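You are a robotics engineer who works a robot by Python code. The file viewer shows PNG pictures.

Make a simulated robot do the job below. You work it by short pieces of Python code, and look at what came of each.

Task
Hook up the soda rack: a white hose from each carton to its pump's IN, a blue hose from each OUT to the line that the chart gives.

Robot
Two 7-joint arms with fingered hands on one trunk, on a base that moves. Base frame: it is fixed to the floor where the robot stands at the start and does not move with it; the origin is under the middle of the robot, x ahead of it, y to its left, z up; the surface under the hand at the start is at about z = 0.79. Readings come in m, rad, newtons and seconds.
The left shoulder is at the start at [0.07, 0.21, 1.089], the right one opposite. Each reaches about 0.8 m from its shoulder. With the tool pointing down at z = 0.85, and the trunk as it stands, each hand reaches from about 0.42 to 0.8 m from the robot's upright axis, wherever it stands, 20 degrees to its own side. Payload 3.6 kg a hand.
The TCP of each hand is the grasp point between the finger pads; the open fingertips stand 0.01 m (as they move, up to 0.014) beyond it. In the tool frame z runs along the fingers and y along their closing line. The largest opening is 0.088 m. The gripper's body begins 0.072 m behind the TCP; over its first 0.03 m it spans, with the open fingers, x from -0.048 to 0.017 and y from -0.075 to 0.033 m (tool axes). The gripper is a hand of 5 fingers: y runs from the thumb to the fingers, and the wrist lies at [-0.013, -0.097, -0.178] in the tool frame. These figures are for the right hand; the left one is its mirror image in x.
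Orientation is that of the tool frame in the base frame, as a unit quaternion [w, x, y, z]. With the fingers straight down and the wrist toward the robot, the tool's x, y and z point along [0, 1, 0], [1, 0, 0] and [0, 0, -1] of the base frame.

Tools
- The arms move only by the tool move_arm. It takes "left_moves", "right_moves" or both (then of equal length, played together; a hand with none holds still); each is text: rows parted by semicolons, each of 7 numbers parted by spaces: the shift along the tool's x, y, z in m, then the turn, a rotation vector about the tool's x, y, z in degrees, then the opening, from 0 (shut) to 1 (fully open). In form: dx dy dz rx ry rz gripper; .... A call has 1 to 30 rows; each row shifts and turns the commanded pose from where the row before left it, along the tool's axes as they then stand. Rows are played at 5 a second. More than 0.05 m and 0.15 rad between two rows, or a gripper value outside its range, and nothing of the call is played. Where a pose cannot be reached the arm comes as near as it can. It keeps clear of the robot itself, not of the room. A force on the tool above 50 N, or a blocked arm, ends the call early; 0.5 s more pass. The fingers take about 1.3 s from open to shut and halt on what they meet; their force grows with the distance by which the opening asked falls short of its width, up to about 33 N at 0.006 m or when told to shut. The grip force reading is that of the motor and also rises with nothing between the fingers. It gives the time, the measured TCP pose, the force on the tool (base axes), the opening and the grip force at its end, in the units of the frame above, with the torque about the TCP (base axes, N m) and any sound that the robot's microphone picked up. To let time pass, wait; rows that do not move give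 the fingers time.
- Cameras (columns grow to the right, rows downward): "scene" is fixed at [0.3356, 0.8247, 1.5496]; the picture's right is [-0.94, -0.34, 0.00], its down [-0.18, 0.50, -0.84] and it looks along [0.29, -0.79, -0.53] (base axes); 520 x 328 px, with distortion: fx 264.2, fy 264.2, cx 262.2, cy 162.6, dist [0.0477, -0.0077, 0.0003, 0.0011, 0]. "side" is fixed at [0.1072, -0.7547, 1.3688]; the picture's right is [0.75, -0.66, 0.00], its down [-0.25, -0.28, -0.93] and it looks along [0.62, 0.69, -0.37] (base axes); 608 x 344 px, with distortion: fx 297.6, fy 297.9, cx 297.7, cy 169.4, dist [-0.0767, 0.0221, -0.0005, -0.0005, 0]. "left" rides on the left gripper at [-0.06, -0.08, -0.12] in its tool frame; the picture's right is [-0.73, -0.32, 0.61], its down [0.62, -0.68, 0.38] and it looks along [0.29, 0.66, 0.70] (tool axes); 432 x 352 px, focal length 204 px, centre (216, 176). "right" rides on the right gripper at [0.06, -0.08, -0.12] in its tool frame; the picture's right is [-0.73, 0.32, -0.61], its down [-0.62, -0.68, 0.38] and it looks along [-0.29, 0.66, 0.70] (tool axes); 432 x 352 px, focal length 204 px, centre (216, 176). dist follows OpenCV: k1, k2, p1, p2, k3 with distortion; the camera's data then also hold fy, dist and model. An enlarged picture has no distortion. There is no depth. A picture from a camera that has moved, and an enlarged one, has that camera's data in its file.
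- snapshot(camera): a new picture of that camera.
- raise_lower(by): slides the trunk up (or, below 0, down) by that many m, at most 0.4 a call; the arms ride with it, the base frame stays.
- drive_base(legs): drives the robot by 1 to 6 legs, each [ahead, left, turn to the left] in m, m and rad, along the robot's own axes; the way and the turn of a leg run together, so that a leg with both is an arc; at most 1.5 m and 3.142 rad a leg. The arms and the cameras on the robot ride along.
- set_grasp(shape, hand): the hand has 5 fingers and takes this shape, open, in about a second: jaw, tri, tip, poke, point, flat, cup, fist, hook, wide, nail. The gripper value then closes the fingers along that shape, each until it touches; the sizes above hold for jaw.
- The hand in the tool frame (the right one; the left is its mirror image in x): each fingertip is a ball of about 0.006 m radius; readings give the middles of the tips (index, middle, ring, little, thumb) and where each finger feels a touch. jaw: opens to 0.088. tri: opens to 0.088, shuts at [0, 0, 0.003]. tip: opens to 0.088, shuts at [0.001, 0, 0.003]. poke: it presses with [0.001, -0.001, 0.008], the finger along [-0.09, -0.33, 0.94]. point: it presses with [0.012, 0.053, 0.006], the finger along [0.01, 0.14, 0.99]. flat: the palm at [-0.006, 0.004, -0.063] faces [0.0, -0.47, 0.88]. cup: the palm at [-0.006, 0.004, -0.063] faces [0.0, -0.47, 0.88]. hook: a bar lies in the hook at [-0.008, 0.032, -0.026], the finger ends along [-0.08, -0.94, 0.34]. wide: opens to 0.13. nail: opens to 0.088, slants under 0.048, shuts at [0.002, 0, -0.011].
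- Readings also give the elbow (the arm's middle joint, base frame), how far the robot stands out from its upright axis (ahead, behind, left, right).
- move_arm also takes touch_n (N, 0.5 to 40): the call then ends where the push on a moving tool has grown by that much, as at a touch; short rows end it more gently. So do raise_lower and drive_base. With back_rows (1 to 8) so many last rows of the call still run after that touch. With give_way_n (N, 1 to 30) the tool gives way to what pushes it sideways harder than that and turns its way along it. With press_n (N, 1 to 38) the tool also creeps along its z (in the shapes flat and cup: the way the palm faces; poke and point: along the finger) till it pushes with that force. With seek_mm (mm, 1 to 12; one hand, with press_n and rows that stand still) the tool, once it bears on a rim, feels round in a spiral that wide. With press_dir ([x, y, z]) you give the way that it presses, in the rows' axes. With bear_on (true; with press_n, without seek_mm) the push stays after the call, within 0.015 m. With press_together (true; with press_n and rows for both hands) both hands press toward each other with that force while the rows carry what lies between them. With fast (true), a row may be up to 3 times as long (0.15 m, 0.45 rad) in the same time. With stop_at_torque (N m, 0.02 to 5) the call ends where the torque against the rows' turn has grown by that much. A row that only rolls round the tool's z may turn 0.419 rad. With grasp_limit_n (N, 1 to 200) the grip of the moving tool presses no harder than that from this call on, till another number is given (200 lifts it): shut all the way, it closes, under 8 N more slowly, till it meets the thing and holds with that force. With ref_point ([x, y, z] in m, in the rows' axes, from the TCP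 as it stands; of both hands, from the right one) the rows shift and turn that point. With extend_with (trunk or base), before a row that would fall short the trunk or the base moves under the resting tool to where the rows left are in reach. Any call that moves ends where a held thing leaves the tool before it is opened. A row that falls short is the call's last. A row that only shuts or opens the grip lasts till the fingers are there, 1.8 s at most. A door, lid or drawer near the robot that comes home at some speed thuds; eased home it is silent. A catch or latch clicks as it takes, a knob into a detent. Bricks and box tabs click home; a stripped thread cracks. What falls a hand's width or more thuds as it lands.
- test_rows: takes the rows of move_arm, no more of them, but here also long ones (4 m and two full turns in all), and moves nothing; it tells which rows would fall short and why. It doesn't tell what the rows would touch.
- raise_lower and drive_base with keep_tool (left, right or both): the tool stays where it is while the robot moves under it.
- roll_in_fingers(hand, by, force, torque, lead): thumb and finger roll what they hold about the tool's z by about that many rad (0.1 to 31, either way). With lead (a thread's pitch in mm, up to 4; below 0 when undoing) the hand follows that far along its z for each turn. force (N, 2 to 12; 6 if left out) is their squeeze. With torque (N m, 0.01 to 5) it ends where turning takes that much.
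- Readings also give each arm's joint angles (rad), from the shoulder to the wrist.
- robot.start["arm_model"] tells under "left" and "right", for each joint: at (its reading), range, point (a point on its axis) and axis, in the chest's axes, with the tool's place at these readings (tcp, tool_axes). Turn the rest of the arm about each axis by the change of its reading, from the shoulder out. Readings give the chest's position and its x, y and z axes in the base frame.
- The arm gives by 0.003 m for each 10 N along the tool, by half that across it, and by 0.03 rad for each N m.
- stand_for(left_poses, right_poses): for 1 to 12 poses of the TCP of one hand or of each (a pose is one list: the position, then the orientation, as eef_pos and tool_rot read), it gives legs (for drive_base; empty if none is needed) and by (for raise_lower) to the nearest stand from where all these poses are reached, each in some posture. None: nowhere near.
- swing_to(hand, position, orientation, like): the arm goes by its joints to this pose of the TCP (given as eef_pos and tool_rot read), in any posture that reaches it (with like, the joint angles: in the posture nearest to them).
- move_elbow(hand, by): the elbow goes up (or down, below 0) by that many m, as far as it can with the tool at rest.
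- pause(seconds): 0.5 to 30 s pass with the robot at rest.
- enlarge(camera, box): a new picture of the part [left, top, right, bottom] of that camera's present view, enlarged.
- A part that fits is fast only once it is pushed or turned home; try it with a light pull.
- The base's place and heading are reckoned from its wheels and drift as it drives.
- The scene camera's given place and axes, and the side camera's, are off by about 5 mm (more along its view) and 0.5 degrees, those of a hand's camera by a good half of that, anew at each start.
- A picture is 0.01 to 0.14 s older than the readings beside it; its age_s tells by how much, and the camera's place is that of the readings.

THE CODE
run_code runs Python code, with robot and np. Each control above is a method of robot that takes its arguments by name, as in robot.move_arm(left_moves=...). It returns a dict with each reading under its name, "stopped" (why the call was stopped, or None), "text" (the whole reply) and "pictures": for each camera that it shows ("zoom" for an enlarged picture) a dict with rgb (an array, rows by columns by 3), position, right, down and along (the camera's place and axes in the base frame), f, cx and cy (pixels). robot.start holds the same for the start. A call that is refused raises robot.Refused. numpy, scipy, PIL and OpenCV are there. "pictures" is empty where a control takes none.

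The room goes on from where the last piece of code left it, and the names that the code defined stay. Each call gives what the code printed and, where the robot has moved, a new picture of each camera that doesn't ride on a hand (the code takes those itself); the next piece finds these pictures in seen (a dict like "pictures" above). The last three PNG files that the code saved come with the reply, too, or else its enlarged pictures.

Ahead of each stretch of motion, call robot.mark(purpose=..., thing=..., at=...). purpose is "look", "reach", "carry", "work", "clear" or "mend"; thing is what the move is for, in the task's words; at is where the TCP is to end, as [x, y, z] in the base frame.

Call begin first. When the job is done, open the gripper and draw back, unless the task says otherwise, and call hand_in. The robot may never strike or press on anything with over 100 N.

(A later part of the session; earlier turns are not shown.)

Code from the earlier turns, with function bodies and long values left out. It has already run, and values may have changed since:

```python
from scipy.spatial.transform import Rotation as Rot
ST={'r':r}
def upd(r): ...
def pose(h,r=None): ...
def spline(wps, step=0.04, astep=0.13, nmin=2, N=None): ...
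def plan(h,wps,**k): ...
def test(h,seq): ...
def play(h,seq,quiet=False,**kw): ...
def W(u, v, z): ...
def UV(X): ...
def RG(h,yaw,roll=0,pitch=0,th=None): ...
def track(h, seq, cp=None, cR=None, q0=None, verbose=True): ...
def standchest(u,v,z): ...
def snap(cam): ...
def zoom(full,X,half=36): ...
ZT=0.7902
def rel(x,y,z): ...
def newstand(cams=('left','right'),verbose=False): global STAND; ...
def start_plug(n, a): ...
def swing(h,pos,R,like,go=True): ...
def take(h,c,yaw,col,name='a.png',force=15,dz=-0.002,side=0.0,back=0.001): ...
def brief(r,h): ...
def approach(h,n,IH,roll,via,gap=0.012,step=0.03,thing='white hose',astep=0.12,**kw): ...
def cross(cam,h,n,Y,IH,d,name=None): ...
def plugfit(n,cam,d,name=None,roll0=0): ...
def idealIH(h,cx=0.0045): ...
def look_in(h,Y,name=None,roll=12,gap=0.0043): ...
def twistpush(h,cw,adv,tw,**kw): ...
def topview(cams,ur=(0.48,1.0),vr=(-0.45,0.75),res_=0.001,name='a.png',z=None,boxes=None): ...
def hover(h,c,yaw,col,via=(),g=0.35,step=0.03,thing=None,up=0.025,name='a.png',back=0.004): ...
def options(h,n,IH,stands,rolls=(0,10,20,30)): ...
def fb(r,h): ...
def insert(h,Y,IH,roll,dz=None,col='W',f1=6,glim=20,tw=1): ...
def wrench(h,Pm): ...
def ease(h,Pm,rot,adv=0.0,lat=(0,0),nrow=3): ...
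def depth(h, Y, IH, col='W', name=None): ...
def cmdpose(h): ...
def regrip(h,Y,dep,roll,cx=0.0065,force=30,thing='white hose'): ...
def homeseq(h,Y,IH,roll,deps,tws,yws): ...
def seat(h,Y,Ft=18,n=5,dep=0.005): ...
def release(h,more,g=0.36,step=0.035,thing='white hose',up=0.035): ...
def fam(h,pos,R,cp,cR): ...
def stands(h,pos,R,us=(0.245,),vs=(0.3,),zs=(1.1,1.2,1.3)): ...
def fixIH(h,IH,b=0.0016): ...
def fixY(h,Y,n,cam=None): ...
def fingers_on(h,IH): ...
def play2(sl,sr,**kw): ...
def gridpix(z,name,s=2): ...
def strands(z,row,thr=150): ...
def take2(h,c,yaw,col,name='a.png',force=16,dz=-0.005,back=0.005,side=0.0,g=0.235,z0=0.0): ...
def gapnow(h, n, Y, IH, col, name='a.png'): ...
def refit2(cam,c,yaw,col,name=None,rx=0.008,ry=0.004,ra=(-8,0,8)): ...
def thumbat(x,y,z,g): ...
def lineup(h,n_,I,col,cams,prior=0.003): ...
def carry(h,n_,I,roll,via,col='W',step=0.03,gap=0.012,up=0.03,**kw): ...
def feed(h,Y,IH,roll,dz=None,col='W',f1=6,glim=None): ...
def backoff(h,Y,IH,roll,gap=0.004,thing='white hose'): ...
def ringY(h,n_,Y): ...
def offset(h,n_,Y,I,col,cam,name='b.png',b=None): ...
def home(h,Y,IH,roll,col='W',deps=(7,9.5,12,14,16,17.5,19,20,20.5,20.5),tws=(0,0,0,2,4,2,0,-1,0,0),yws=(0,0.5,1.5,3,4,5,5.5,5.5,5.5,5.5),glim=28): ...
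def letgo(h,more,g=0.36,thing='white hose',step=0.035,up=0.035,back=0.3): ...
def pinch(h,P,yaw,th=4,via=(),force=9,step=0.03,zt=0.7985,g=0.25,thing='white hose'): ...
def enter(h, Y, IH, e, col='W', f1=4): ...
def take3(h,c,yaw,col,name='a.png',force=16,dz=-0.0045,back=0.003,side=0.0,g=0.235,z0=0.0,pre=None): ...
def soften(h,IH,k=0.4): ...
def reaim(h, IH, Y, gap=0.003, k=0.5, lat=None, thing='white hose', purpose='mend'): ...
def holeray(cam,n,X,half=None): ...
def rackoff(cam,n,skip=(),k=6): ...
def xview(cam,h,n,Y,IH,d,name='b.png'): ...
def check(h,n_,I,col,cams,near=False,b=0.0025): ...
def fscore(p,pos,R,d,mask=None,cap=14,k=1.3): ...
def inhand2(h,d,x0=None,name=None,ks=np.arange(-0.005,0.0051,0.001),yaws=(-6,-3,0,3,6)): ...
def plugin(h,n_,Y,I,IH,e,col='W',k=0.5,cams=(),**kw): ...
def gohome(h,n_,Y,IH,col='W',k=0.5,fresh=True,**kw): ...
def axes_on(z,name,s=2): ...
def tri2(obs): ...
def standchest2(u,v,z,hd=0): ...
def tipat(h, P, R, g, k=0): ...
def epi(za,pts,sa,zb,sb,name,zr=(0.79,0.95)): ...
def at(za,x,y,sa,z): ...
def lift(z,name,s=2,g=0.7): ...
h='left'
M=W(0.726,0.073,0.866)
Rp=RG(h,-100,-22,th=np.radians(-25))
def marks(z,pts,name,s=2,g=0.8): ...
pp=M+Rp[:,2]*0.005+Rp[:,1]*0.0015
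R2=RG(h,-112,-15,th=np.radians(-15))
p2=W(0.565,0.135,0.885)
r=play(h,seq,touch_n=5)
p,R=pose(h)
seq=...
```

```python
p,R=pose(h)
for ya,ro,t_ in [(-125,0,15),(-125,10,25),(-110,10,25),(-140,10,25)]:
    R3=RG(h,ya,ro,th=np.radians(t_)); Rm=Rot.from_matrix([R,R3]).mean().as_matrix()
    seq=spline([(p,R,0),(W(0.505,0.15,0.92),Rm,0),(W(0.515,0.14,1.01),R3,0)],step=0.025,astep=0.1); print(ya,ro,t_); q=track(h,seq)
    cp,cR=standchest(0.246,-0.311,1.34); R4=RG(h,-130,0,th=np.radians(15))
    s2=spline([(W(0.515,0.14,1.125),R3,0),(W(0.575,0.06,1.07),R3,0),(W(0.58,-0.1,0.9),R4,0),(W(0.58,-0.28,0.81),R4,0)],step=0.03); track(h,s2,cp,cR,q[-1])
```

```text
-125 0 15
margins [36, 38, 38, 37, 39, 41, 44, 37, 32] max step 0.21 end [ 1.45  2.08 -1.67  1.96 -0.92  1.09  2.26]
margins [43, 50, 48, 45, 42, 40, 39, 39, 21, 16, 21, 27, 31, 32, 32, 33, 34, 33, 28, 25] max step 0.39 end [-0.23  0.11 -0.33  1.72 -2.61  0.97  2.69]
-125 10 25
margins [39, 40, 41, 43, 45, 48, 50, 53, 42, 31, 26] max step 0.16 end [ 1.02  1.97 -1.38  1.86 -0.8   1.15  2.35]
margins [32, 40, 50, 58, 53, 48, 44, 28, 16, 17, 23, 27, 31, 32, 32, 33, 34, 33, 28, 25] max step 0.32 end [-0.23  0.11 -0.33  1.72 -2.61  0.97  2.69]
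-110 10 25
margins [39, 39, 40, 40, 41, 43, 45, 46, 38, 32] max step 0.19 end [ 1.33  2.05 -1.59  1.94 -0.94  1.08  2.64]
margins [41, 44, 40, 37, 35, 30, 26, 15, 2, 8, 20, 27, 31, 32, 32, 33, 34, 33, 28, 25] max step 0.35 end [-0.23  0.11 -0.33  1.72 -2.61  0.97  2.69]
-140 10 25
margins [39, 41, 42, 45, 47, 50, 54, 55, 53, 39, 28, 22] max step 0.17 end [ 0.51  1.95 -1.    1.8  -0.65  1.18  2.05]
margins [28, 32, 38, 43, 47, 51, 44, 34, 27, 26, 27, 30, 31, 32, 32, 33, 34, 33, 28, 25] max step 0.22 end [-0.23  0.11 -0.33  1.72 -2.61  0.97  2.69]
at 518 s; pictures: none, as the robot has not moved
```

```python
p,R=pose(h)
for (y1,r1,t1),(ya,ro,t_) in [((-85,0,0),(-85,0,25)),((-85,-15,0),(-90,-10,25)),((-80,10,-5),(-85,10,25)),((-90,10,-10),(-90,20,15))]:
    Rm=RG(h,y1,r1,th=np.radians(t1)); R3=RG(h,ya,ro,th=np.radians(t_))
    seq=spline([(p,R,0),(W(0.53,0.18,0.905),Rm,0),(W(0.52,0.19,1.01),R3,0)],step=0.025,astep=0.1); print(y1,r1,t1,ya,ro,t_); q=track(h,seq); print('   ',q[:,4].round(1),q[:,5].round(1))
    cp,cR=standchest(0.246,-0.311,1.34); R4=RG(h,-125,0,th=np.radians(20))
    s2=spline([(W(0.52,0.19,1.125),R3,0),(W(0.575,0.12,1.07),R3,0),(W(0.58,-0.05,0.9),R4,0),(W(0.58,-0.25,0.81),R4,0)],step=0.03); track(h,s2,cp,cR,q[-1])
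```

```text
-85 0 0 -85 0 25
margins [38, 36, 34, 34, 34, 36, 39, 43, 42, 37, 35, 34] max step 0.23 end [ 0.51  2.22 -1.38  1.93  0.15  0.57  1.88]
    [-1.  -0.8 -0.7 -0.6 -0.4 -0.3 -0.3 -0.   0.   0.1  0.1  0.2] [-0.2 -0.3 -0.3 -0.3 -0.3 -0.2 -0.1  0.   0.2  0.4  0.5  0.6]
margins [36, 41, 47, 45, 42, 41, 43, 46, 50, 37, 33, 30, 28, 27, 28, 31, 31, 32, 34, 36, 35] max step 0.82 end [-0.26  0.11 -0.21  1.73 -2.48  1.    2.65]
-85 -15 0 -90 -10 25
margins [38, 37, 36, 35, 35, 37, 40, 35, 31, 31, 33, 34] max step 0.2 end [ 1.34  2.22 -1.76  1.9  -0.53  0.71  2.26]
    [-1.  -0.9 -0.8 -0.8 -0.8 -0.8 -0.9 -0.8 -0.8 -0.7 -0.6 -0.5] [-0.2 -0.2 -0.3 -0.3 -0.3 -0.2 -0.   0.2  0.4  0.5  0.6  0.7]
margins [37, 42, 48, 48, 44, 44, 45, 48, 51, 37, 41, 31, 27, 27, 28, 31, 31, 32, 34, 36, 35] max step 0.85 end [-0.26  0.11 -0.21  1.73 -2.48  1.    2.65]
-80 10 -5 -85 10 25
margins [37, 34, 31, 29, 28, 28, 29, 32, 37, 37, 36, 36, 35, 35, 34] max step 0.32 end [ 0.39  2.22 -1.24  1.89 -0.08  0.61  2.21]
    [-0.9 -0.8 -0.6 -0.4 -0.3 -0.1 -0.  -0.  -0.  -0.  -0.2 -0.2 -0.1 -0.1 -0.1] [-0.2 -0.3 -0.4 -0.4 -0.5 -0.5 -0.5 -0.4 -0.2 -0.   0.1  0.3  0.4  0.6  0.6]
margins [36, 40, 45, 50, 46, 45, 45, 48, 51, 40, 32, 30, 27, 27, 28, 31, 31, 32, 34, 36, 35] max step 0.3 end [-0.26  0.11 -0.21  1.73 -2.48  1.    2.65]
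-90 10 -10 -90 20 15
margins [37, 34, 32, 30, 29, 30, 33, 37, 41, 46, 39, 34, 31] max step 0.39 end [ 1.3   2.04 -1.5   1.92  1.9  -1.1  -0.08]
    [-0.7 -0.4 -0.   0.2  0.4  0.6  0.9  1.1  1.4  1.6  1.7  1.8  1.9] [-0.2 -0.2 -0.3 -0.4 -0.5 -0.5 -0.6 -0.6 -0.8 -0.9 -1.  -1.1 -1.1]
margins [43, 50, 53, 50, 46, 44, 44, 46, 49, 53, 57, 60, 61, 62, 63, 65, 67, 65, 63, 65, 66] max step 0.23 end [-0.12  0.44 -0.58  1.73  0.72 -0.75 -0.11]
at 518 s; pictures: none, as the robot has not moved
```

```python
p,R=pose(h); Rm=RG(h,-90,10,th=np.radians(-10)); R3=RG(h,-90,20,th=np.radians(15))
seq=spline([(p,R,0),(W(0.525,0.17,0.905),Rm,0),(W(0.515,0.175,1.01),R3,0)],step=0.02,astep=0.1); track(h,seq); print(test(h,seq)[:60],len(seq))
robot.mark(purpose='carry',thing='blue hose',at=W(0.58,-0.25,0.81).round(3).tolist())
r=play(h,seq)
marks(snap('left'),[],'a.png'); marks(zoom(snap('scene'),W(0.66,0.12,0.86),55),[],'b.png')
```

```text
margins [37, 34, 31, 29, 27, 27, 29, 32, 35, 38, 42, 42, 38, 36] max step 0.35 end [ 1.23  2.07 -1.46  1.99  1.91 -1.04 -0.05]
every row is in reach
left fingertips at the last pose, as n 15
l t521.7 at [0.5165 0.176  1.008 ] F [-0.3 -0.4 -1. ] w 0.0001 gf 14.1 q [-0.35  2.55 -1.    2.    0.67  0.63  1.58] chest z 1.226 
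   off aim [ 1.6  0.7 -2. ] [0.23 0.26 0.15]
at 522 s; pictures: scene, side, a.png, b.png
```

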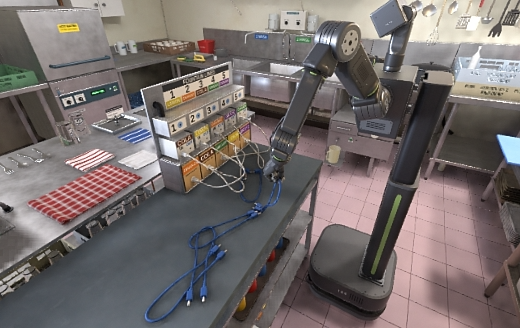

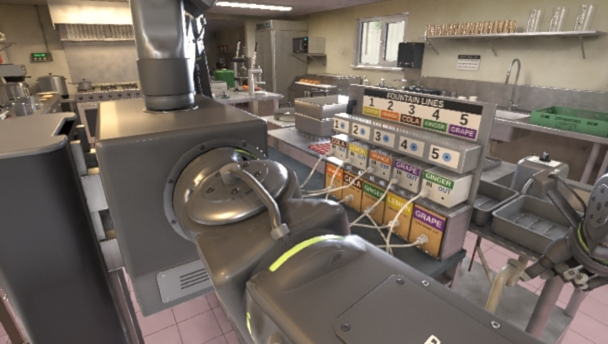

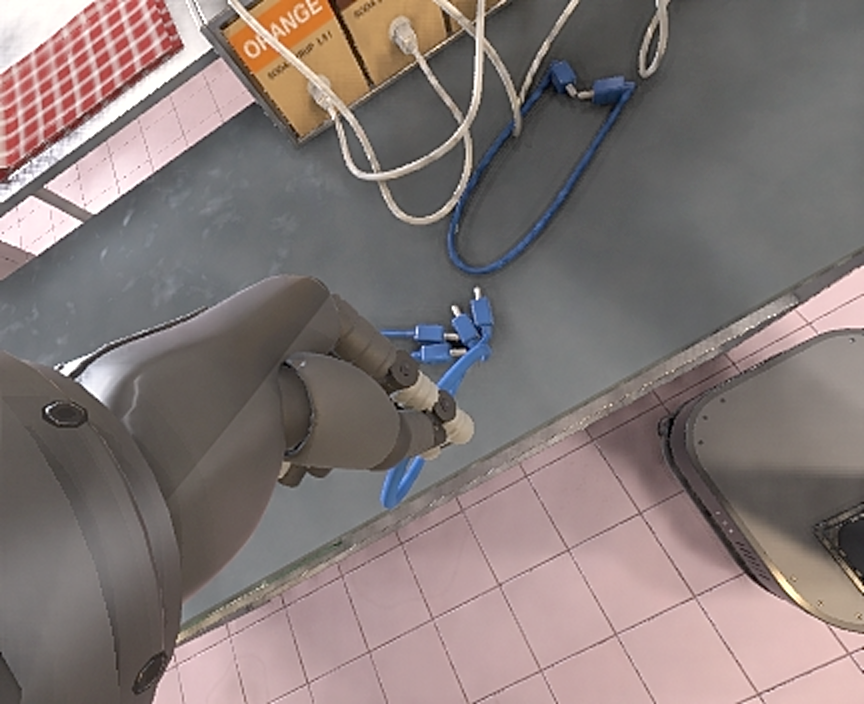

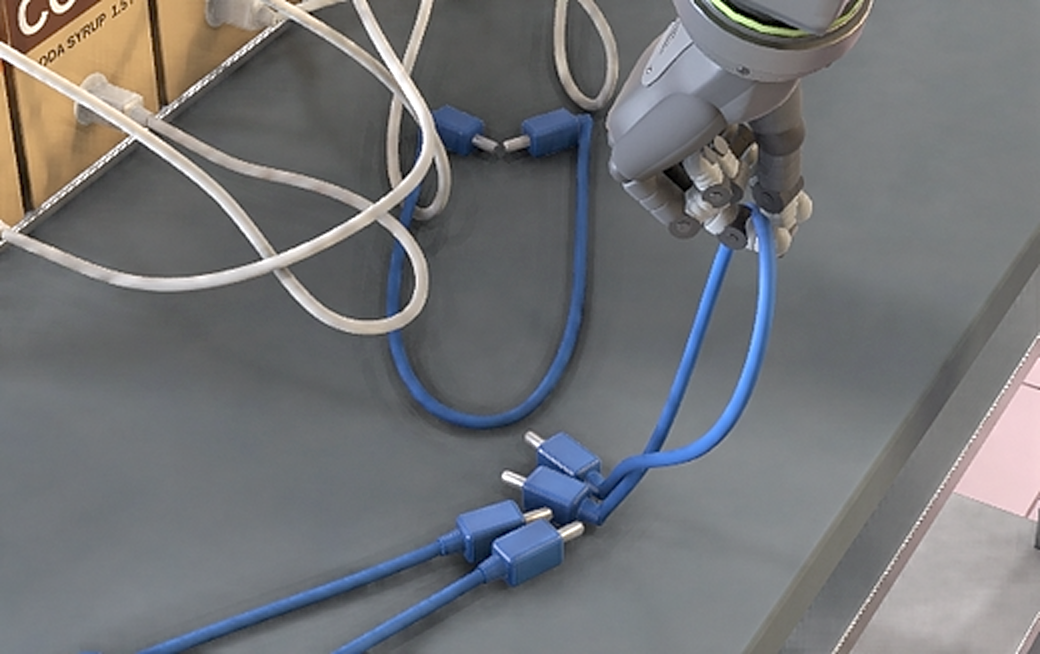

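```python
p,R=pose(h)
for ya,ro,t_ in [(-125,0,20),(-135,10,20),(-115,15,25)]:
    R4=RG(h,ya,ro,th=np.radians(t_)); Rm=Rot.from_matrix([R,R4]).mean().as_matrix()
    seq=spline([(p,R,0),(W(0.535,0.04,0.99),Rm,0),(W(0.555,-0.12,0.9),R4,0),(W(0.575,-0.22,0.83),R4,0),(W(0.58,-0.29,0.808),R4,0)],step=0.028,astep=0.1); print(ya,ro,t_); q=track(h,seq); print('   ',q[:,4].round(1),q[:,5].round(1)); print(test(h,seq)[:200],len(seq))
print(UV(np.array(ST['r']['left_elbow'])))
```

```text
-125 0 20
margins [7, 10, 13, 14, 15, 17, 16, 13, 11, 11, 11, 12, 13, 16, 19, 24, 29, 33, 37, 40, 40] max step 0.35 end [ 0.04  0.54 -0.74  2.09  0.55 -1.01  0.35]
    [0.5 0.4 0.3 0.3 0.4 0.5 0.7 1.  1.1 1.3 1.3 1.2 1.1 1.  0.9 0.9 0.8 0.7 0.6 0.6 0.6] [ 0.6  0.5  0.5  0.4  0.4  0.3  0.3  0.3  0.2  0.1 -0.1 -0.4 -0.7 -0.8 -0.8 -0.9 -0.9 -1.  -1.  -1.  -1. ]
left hand would fall short: row 15, 16, 17, 18, 19, 20, 21 (row 15: joint 1, 2 at its end (1 is at the shoulder); short by 0.007 m and 0.0 rad; another posture of the arm reaches the last pose; with e 22
-135 10 20
margins [7, 10, 14, 14, 15, 17, 13, 9, 4, 17, 18, 19, 21, 24, 27, 32, 33, 33, 33, 32, 32] max step 1.05 end [ 0.4   0.62 -1.04  2.    0.8  -1.09  0.41]
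    [0.4 0.3 0.1 0.1 0.1 0.1 0.4 0.7 1.  1.7 1.5 1.4 1.3 1.2 1.1 1.  1.  0.9 0.9 0.8 0.8] [ 0.6  0.5  0.5  0.4  0.4  0.3  0.3  0.3  0.3 -0.6 -0.9 -1.  -1.  -1.1 -1.1 -1.1 -1.1 -1.1 -1.1 -1.1 -1.1]
left hand would fall short: row 16, 17, 18, 19, 20, 21 (row 16: joint 1, 2 at its end (1 is at the shoulder); short by 0.022 m and 0.0 rad; another posture of the arm reaches the last pose; with exten 22
-115 15 25
margins [7, 10, 10, 10, 11, 12, 13, 14, 14, 14, 14, 15, 17, 19, 23, 28, 33, 34, 33, 32, 32] max step 0.53 end [ 0.36  0.64 -1.04  2.04  0.66 -1.09  0.85]
    [0.4 0.3 0.3 0.3 0.3 0.3 0.4 0.6 0.9 1.1 1.4 1.3 1.2 1.1 1.  0.9 0.8 0.8 0.7 0.7 0.7] [ 0.6  0.5  0.5  0.4  0.4  0.3  0.3  0.2  0.2  0.1 -0.4 -0.9 -1.  -1.  -1.1 -1.1 -1.1 -1.1 -1.1 -1.1 -1.1]
left hand would fall short: row 16, 17, 18, 19, 20, 21 (row 16: joint 1, 2 at its end (1 is at the shoulder); short by 0.024 m and 0.0 rad; another posture of the arm reaches the last pose; with exten 22
[0.4097 0.0898 1.448 ]
at 522 s; pictures: scene, side
```

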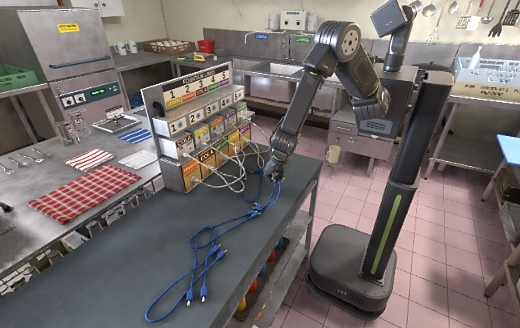

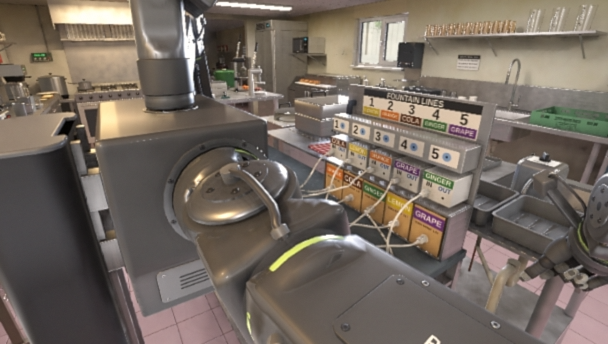

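```python
p,R=pose(h); R4=RG(h,-125,0,th=np.radians(20)); Rm=Rot.from_matrix([R,R4]).mean().as_matrix()
seq=spline([(p,R,0),(W(0.54,0.04,0.99),Rm,0),(W(0.555,-0.06,0.935),R4,0)],step=0.028,astep=0.1); q=track(h,seq); t=test(h,seq); print(t[:200],len(seq))
if t.startswith('every'):
    r=play(h,seq); print(UV(np.array(r['left_elbow'])))
    s2=plan(h,[(W(0.57,-0.2,0.84),R4,0),(W(0.58,-0.29,0.808),R4,0)],step=0.028); track(h,s2); print(test(h,s2)[:500])
    marks(zoom(snap('scene'),W(0.64,0.05,0.84),50),[],'b.png')
```

```text
margins [7, 13, 17, 22, 25, 21, 18, 16, 15, 16, 17] max step 0.25 end [-0.33  1.96 -0.44  2.34 -0.71  0.1   2.4 ]
every row is in reach
left fingertips at the last pose, as now bent (base frame): [[0.525, -0.141, 0.937], [0.538, -0.133, 0.931], [0.557, -0.108, 0.98], [0.564, -0.099, 0.982], [0.535, -0.14, 0.935]] 12
l t524.3 at [ 0.5541 -0.061   0.9359] F [ 0.  -0.7  0.3] w 0.0001 gf 13.3 q [-0.39  2.03 -0.43  2.36  0.34  0.08  1.38] chest z 1.226 
   off aim [-1.  -0.8  0.9] [-0.03 -0.25 -0.02]
[0.3888 0.1811 1.3307]
margins [16, 16, 17, 18, 20, 22, 25, 28, 32, 36, 40, 40] max step 0.62 end [ 0.04  0.55 -0.74  2.09  0.55 -1.01  0.35]
every row is in reach
left fingertips at the last pose, as now bent (base frame): [[0.515, -0.372, 0.81], [0.528, -0.364, 0.804], [0.547, -0.339, 0.853], [0.554, -0.33, 0.854], [0.524, -0.371, 0.806]]
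at 524 s; pictures: scene, side, b.png
```

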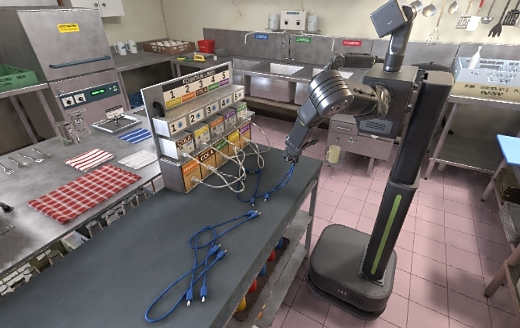

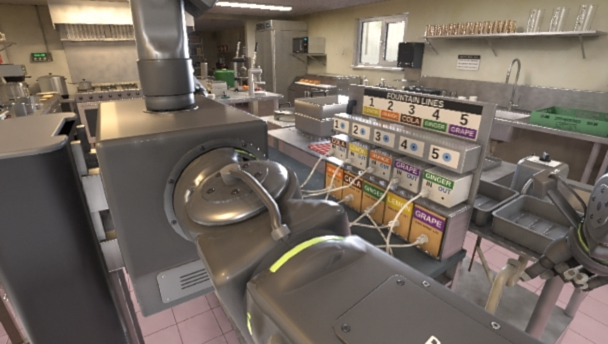

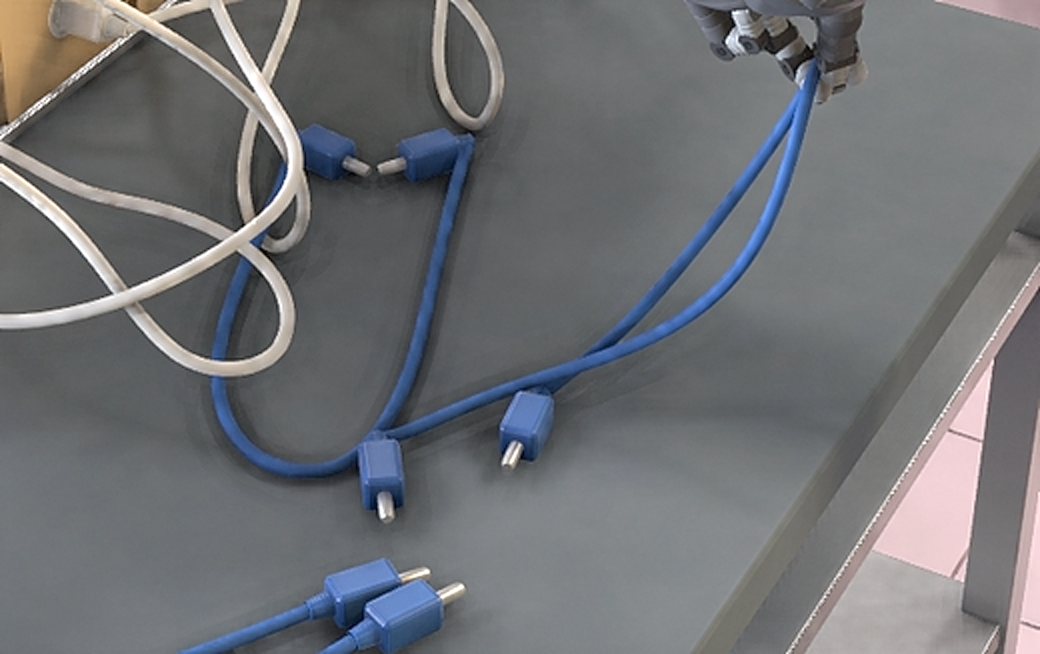

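```python
s2=plan(h,[(W(0.565,-0.17,0.85),R4,0),(W(0.57,-0.25,0.812),R4,0),(W(0.57,-0.29,0.803),R4,0)],step=0.028); t=test(h,s2); print(t[:50])
if t.startswith('every'): r=play(h,s2)
topview(['scene'],ur=(0.5,0.95),vr=(-0.4,0.3),res_=0.0007,name='a.png'); marks(snap('left'),[],'b.png')
```

```text
left hand would fall short: row 6, 7, 8, 9, 10, 11
at 524 s; pictures: scene, side, a.png, b.png
```

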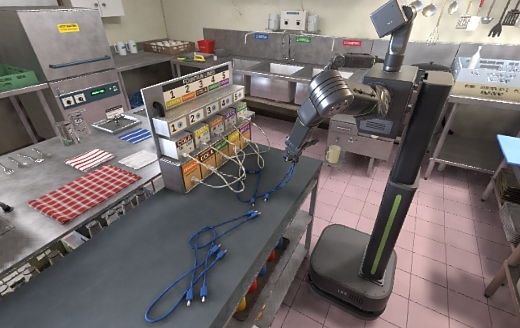

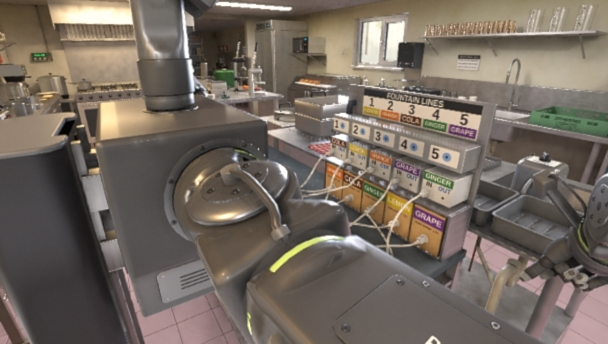

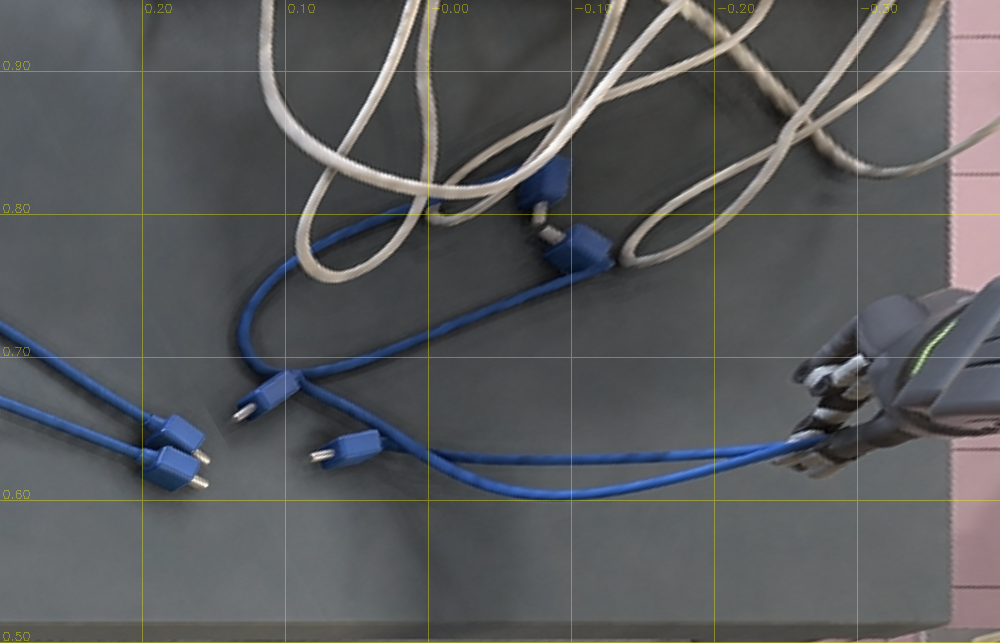

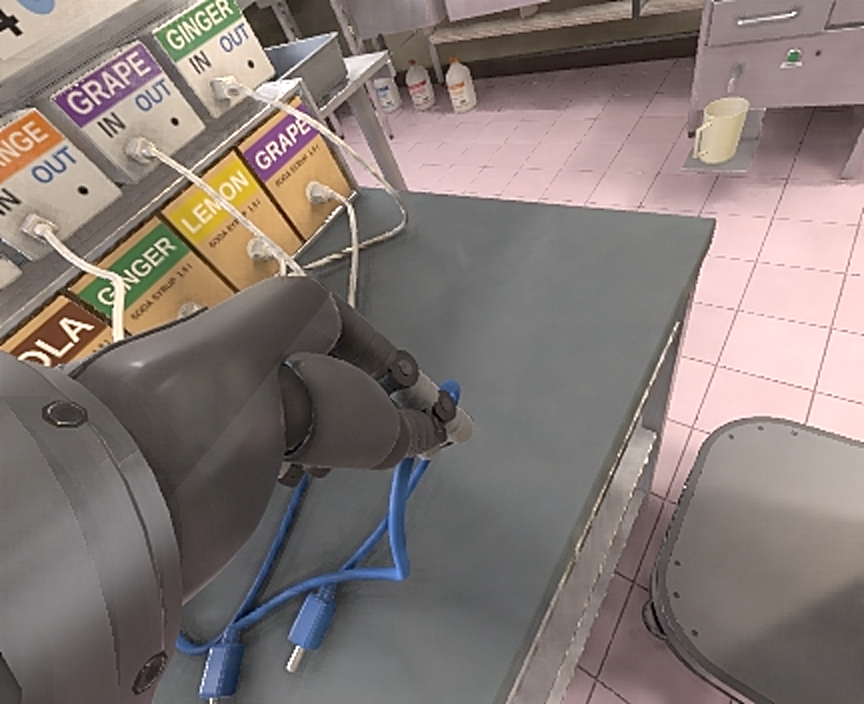

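```python
for wp in ([(W(0.57,-0.2,0.84),R4,0),(W(0.58,-0.29,0.803),R4,0)],[(W(0.575,-0.2,0.84),R4,0),(W(0.585,-0.29,0.803),R4,0)],[(W(0.57,-0.2,0.84),R4,0),(W(0.58,-0.29,0.808),R4,0)]):
    s2=plan(h,wp,step=0.028); t=test(h,s2); print(t[:250])
    if t.startswith('every'): r=play(h,s2); break
print(UV(np.array(ST['r']['left_elbow'])))
topview(['scene'],ur=(0.5,0.95),vr=(-0.4,0.3),res_=0.0007,name='a.png'); marks(snap('left'),[],'b.png')
```

```text
every row is in reach
left fingertips at the last pose, as now bent (base frame): [[0.515, -0.372, 0.805], [0.528, -0.364, 0.799], [0.547, -0.339, 0.848], [0.554, -0.33, 0.849], [0.524, -0.371, 0.801]]
l t528.8 at [ 0.5781 -0.2895  0.8031] F [-0.5 -0.7 -1.2] w 0.0001 gf 14.0 q [ 0.    0.53 -0.71  2.09  0.54 -1.    0.32] chest z 1.226 
   off aim [-1.8  0.8  0.1] [-0.07 -0.15 -0.03]
[0.3388 0.037  0.9512]
at 529 s; pictures: scene, side, a.png, b.png
```

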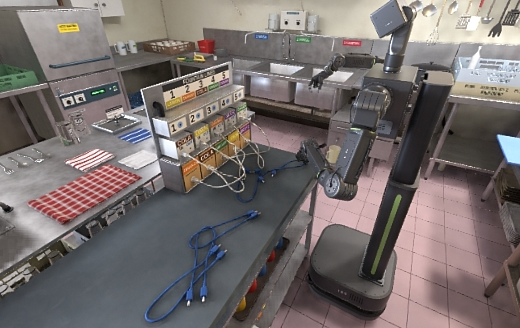

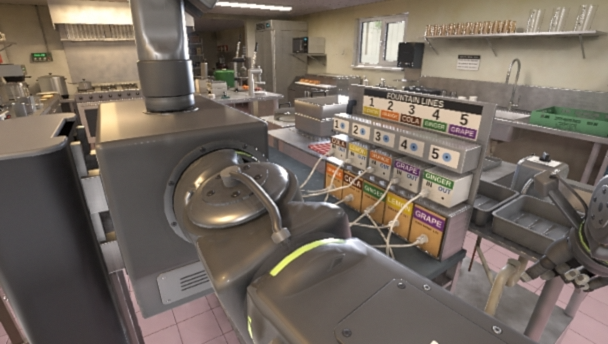

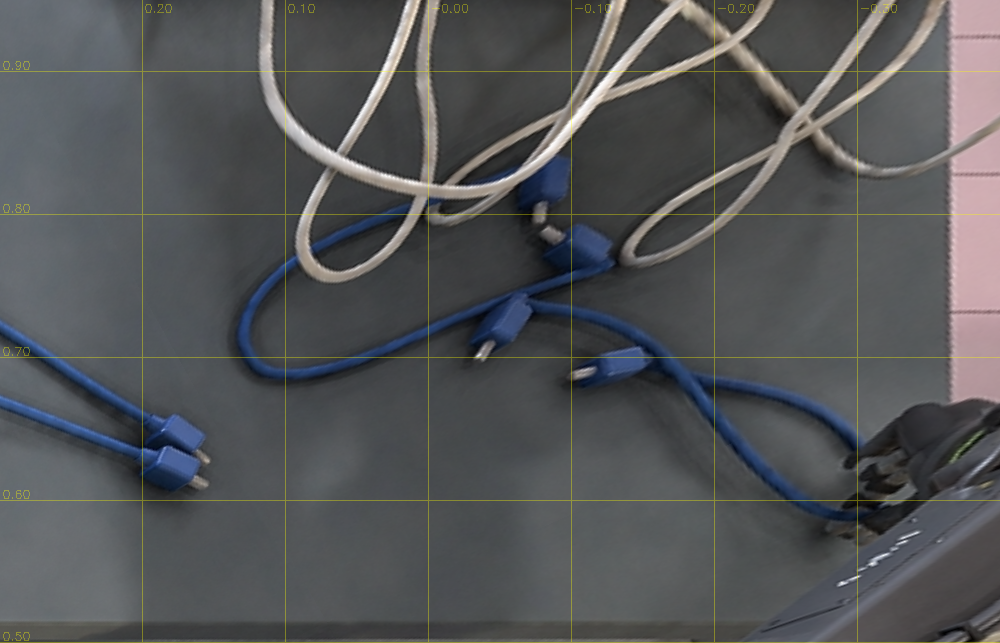

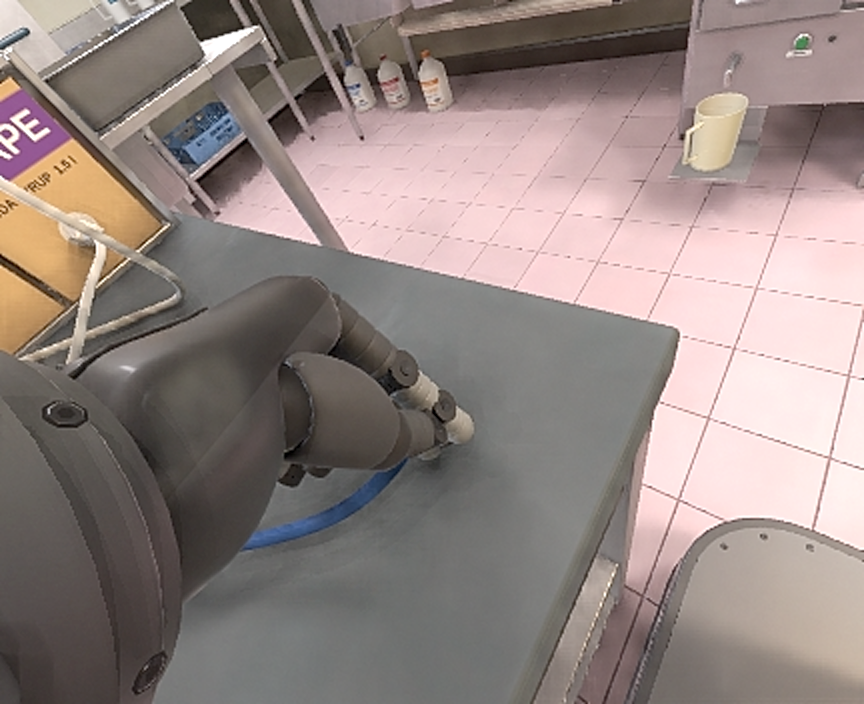

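```python
p,R=pose(h); R5=RG(h,-102,0,th=np.radians(20)); p5=W(0.583,-0.305,0.8025)
seq=spline([(p,R,0),(p5,R5,0)],step=0.01,astep=0.09); track(h,seq); t=test(h,seq); print(t[:250])
if t.startswith('every'):
    r=play(h,seq)
topview(['scene'],ur=(0.5,0.85),vr=(-0.4,0.2),res_=0.0006,name='a.png')
```

```text
margins [39, 37, 36, 34, 33, 33] max step 0.11 end [-0.22  0.26 -0.59  2.13  0.08 -1.08  0.57]
every row is in reach
left fingertips at the last pose, as now bent (base frame): [[0.519, -0.391, 0.804], [0.528, -0.378, 0.798], [0.535, -0.348, 0.847], [0.538, -0.337, 0.849], [0.527, -0.386, 0.801]]
l t530.5 at [ 0.5835 -0.3052  0.8031] F [ 0.3  0.1 -0.1] w 0.0001 gf 13.6 q [-0.18  0.31 -0.64  2.13  0.08 -1.08  0.65] chest z 1.226 
   off aim [ 0.5 -0.2  0.6] [-0.07  0.34 -0.21]
at 531 s; pictures: scene, side, a.png
```

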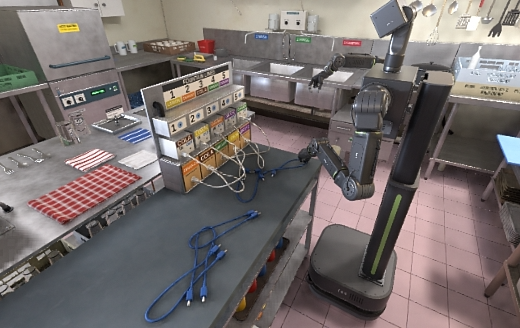

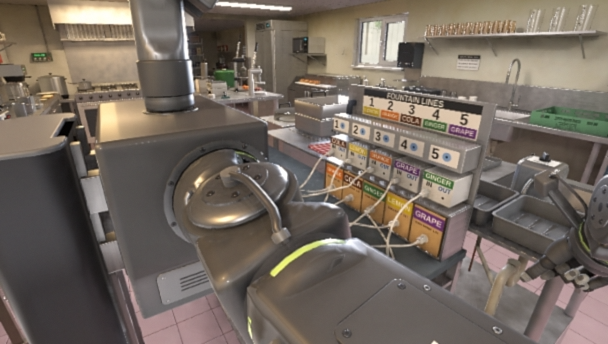

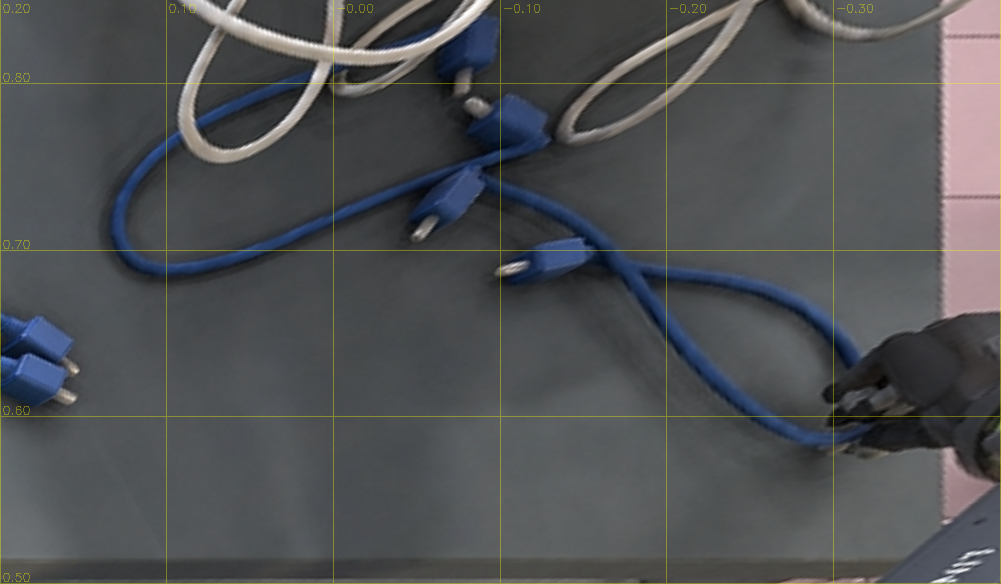

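```python
p,R=pose(h)
for u_,v_,ya,t_ in [(0.555,-0.335,-110,24),(0.56,-0.34,-115,24),(0.57,-0.345,-115,22)]:
    R6=RG(h,ya,0,th=np.radians(t_)); p6=W(u_,v_,0.803)
    seq=spline([(p,R,0),(p6,R6,0)],step=0.015,astep=0.09); track(h,seq); t=test(h,seq); print(t[:250])
    if t.startswith('every'): r=play(h,seq); break
topview(['scene'],ur=(0.5,0.85),vr=(-0.4,0.2),res_=0.0006,name='a.png')
```

```text
margins [34, 35, 36, 37, 38] max step 0.03 end [-0.21  0.3  -0.66  2.13  0.19 -1.03  0.52]
every row is in reach
left fingertips at the last pose, as now bent (base frame): [[0.486, -0.415, 0.805], [0.496, -0.404, 0.797], [0.509, -0.372, 0.844], [0.513, -0.362, 0.845], [0.494, -0.412, 0.8]]
l t532.1 at [ 0.557  -0.3355  0.8025] F [-1.2  0.7  3.4] w 0.0001 gf 8.7 q [-0.18  0.33 -0.71  2.13  0.17 -1.02  0.58] chest z 1.226 
    {'left_touch': [None, [11, -1, 9], None, None, None]}
   off aim [ 1.9 -0.8 -0.5] [0.01 0.04 0.4 ]
at 532 s; pictures: scene, side, a.png
```

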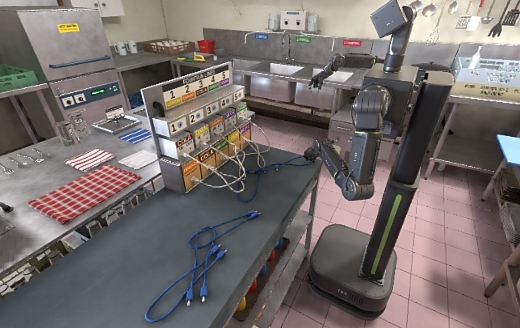

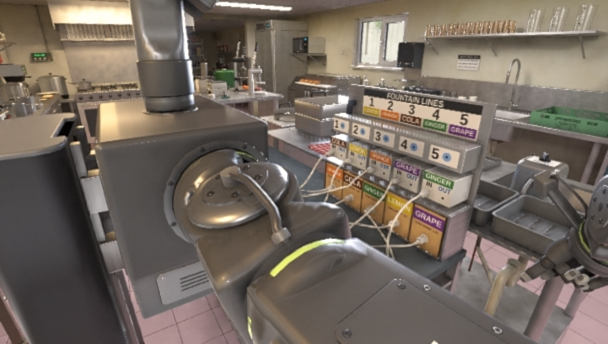

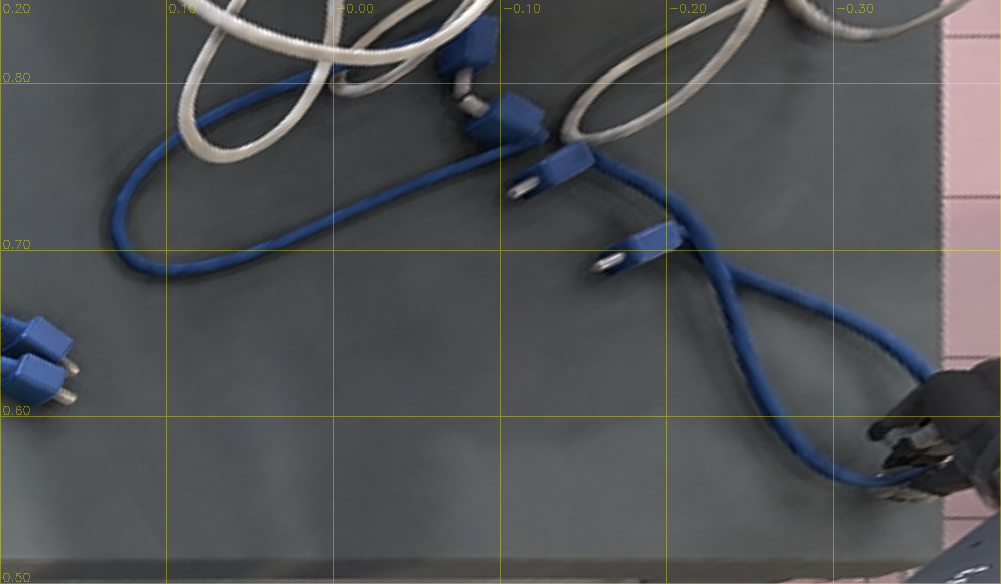

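```python
p,R=pose(h); cp,cR=standchest(0.246,-0.311,1.346); p0=p+[0,0,0.12]
for ya,ro,t_,u_ in [(-175,0,0,0.6),(-175,0,12,0.6),(-170,15,5,0.6),(-165,-15,5,0.6)]:
    R7=RG(h,ya,ro,th=np.radians(t_)); Rm=Rot.from_matrix([R,R7]).mean().as_matrix()
    s1=spline([(p0,R,0),(W(0.59,-0.24,1.07),Rm,0),(W(u_,-0.08,1.16),R7,0),(W(u_,0.07,1.16),R7,0)],step=0.035); print(ya,ro,t_); q=track(h,s1,cp,cR)
    arc=[(W(u_,0.07-0.36*np.sin(a),0.803+0.357*np.cos(a)),R7,0) for a in np.radians([0,20,40,60,78,90])]
    s2=spline(arc,step=0.035); q2=track(h,s2,cp,cR,q[-1]); print('   q6',np.r_[q[:,5],q2[:,5]].round(1))
```

```text
-175 0 0
margins [35, 28, 22, 17, 13, 11, 11, 12, 15, 17, 17, 20, 23, 24, 25, 26, 23] max step 0.19 end [ 0.3   1.81 -0.52  1.91  2.39 -1.18 -1.49]
margins [26, 30, 31, 26, 24, 22, 23, 23, 25, 29, 35, 40, 45, 49, 55, 61, 66, 69] max step 0.19 end [ 0.43  0.5  -1.22  1.52  1.06 -0.72 -0.75]
   q6 [-1.1 -1.1 -1.2 -1.2 -1.2 -1.3 -1.3 -1.3 -1.2 -1.2 -1.2 -1.2 -1.2 -1.2 -1.2 -1.2 -1.2 -1.2 -1.1 -1.1 -1.2 -1.2 -1.2 -1.2 -1.1 -1.1 -1.1 -1.  -1.  -1.  -0.9
 -0.9 -0.8 -0.7 -0.7]
-175 0 12
margins [35, 29, 23, 19, 17, 17, 19, 22, 24, 21, 13, 8, 4, 0, -8, -12, -14] max step 0.43 end [ 0.32  1.52 -0.33  1.77  2.19 -1.55 -1.2 ]
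margins [-12, -8, 1, 6, 11, 22, 27, 31, 35, 38, 41, 45, 48, 52, 56, 60, 63, 63] max step 0.39 end [ 0.59  0.47 -1.37  1.36  1.44 -0.76 -0.85]
   q6 [-1.  -1.1 -1.1 -1.2 -1.2 -1.2 -1.2 -1.2 -1.2 -1.2 -1.3 -1.3 -1.4 -1.4 -1.5 -1.5 -1.6 -1.5 -1.5 -1.4 -1.3 -1.3 -1.2 -1.1 -1.1 -1.1 -1.  -1.  -1.  -0.9 -0.9
 -0.9 -0.8 -0.8 -0.8]
-170 15 5
margins [34, 28, 23, 19, 16, 15, 15, 17, 19, 17, 11, 3, -3, -4, -4, 16, 20] max step 0.57 end [ 0.01  1.83 -0.17  1.98  2.14 -1.21 -1.11]
margins [16, -4, -2, 5, 13, 22, 25, 26, 29, 33, 35, 37, 39, 43, 47, 52, 57, 60] max step 0.51 end [ 0.74  0.43 -1.61  1.47  0.99 -0.81 -0.23]
   q6 [-1.1 -1.1 -1.2 -1.2 -1.2 -1.2 -1.2 -1.2 -1.2 -1.2 -1.3 -1.4 -1.4 -1.5 -1.5 -1.3 -1.2 -1.2 -1.5 -1.4 -1.4 -1.3 -1.2 -1.1 -1.1 -1.1 -1.1 -1.1 -1.  -1.  -1.
 -0.9 -0.9 -0.8 -0.8]
-165 -15 5
margins [35, 28, 21, 16, 12, 9, 9, 11, 14, 19, 25, 32, 33, 26, 26, 22, 19] max step 0.28 end [ 0.51  1.78 -0.81  1.8   2.66 -1.18 -1.58]
margins [22, 20, 27, 35, 34, 29, 27, 27, 28, 32, 37, 44, 53, 60, 66, 71, 73, 68] max step 0.25 end [ 0.19  0.48 -0.9   1.45  1.4  -0.65 -1.15]
   q6 [-1.  -1.1 -1.1 -1.1 -1.1 -1.1 -1.1 -1.  -1.  -0.9 -0.9 -0.9 -0.9 -1.  -1.1 -1.1 -1.2 -1.1 -1.  -1.  -0.9 -0.8 -0.8 -0.8 -0.8 -0.9 -0.9 -0.9 -0.9 -0.9 -0.8
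 -0.8 -0.7 -0.7 -0.6]
at 532 s; pictures: none, as the robot has not moved
```

```python
robot.mark(purpose='mend',thing='blue hose',at=W(0.6,-0.27,0.803).round(3).tolist())
r=upd(robot.raise_lower(by=0.12)); brief(r,h)
p,R=pose(h); R7=RG(h,-175,-8,th=np.radians(3)); Rm=Rot.from_matrix([R,R7]).mean().as_matrix()
s1=spline([(p,R,0),(W(0.59,-0.25,1.08),Rm,0),(W(0.6,-0.08,1.16),R7,0),(W(0.595,0.06,1.16),R7,0)],step=0.035); track(h,s1); t=test(h,s1); print(t[:250])
if t.startswith('every'): r=play(h,s1)
marks(zoom(snap('scene'),W(0.62,0.03,0.95),75),[W(0.595,0.06,ZT)],'b.png'); marks(snap('left'),[W(0.595,0.06,ZT)],'a.png')
```

```text
l t534.3 at [ 0.556  -0.3355  0.9219] F [-0.1 -0.1 -0.3] w 0.0001 gf 6.9 q [-0.18  0.33 -0.7   2.12  0.17 -1.02  0.58] chest z 1.347 
margins [35, 28, 22, 16, 13, 11, 12, 14, 18, 22, 27, 26, 27, 30, 28, 25, 22] max step 0.22 end [ 0.15  1.85 -0.47  1.84  2.62 -1.19 -1.65]
every row is in reach
left fingertips at the last pose, as now bent (base frame): [[0.586, -0.024, 1.159], [0.6, -0.028, 1.157], [0.617, -0.016, 1.214], [0.628, -0.015, 1.218], [0.593, -0.028, 1.159]]
l t538.8 at [0.5959 0.06   1.1628] F [0.5 0.2 0.1] w 0.0001 gf 6.2 q [ 0.26  1.81 -0.53  1.85  2.56 -1.21 -1.6 ] chest z 1.347 
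   off aim [ 0.9 -0.1  2.8] [-0.05 -0.31 -0.31]
at 540 s; pictures: scene, side, b.png, a.png
```

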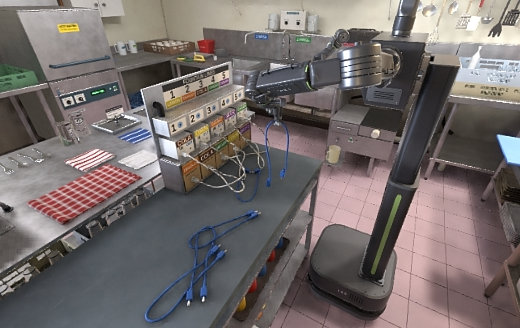

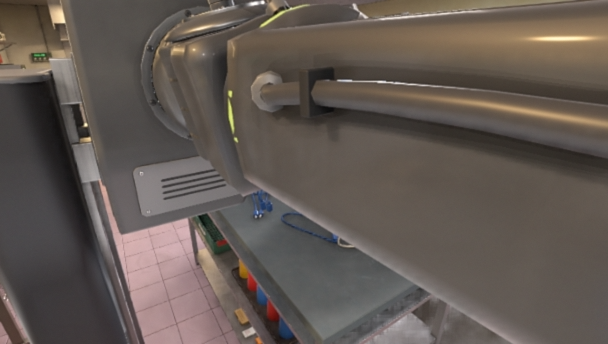

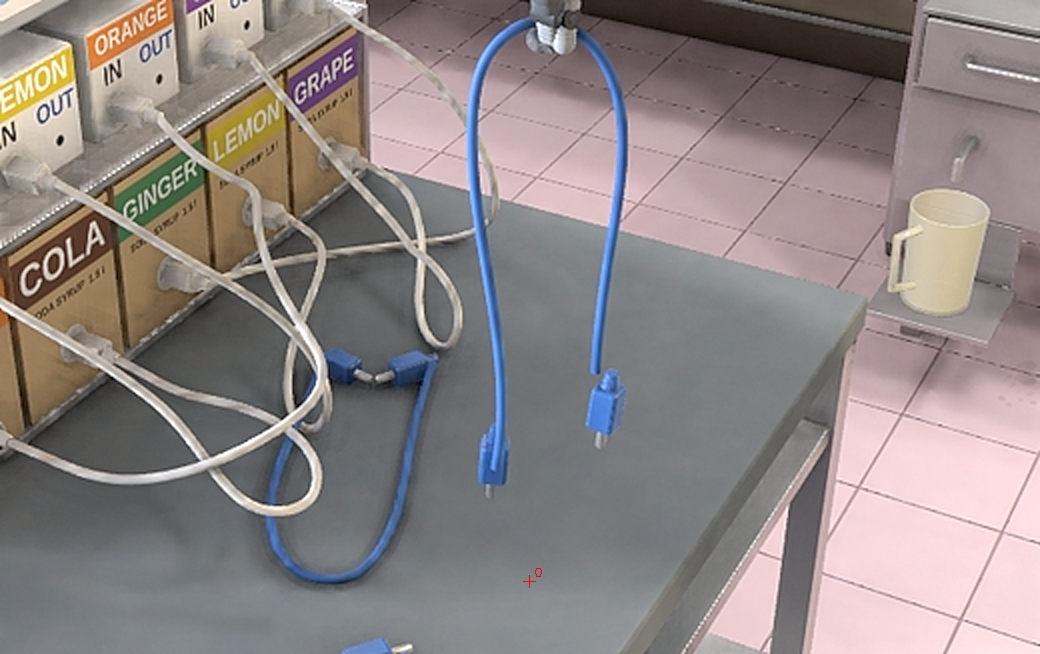

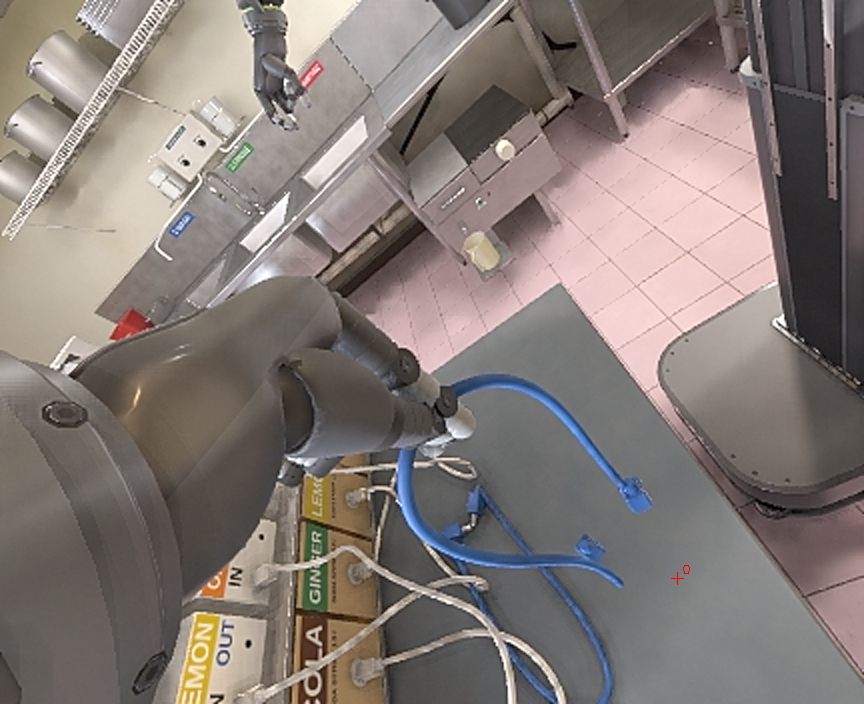

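```python
marks(zoom(snap('scene'),W(0.6,0.03,0.87),36),[W(0.595,0.06,ZT)],'b.png'); marks(zoom(snap('left'),W(0.6,0.03,0.87),50),[W(0.595,0.06,ZT)],'a.png')
```

```text
at 544 s; pictures: b.png, a.png
```

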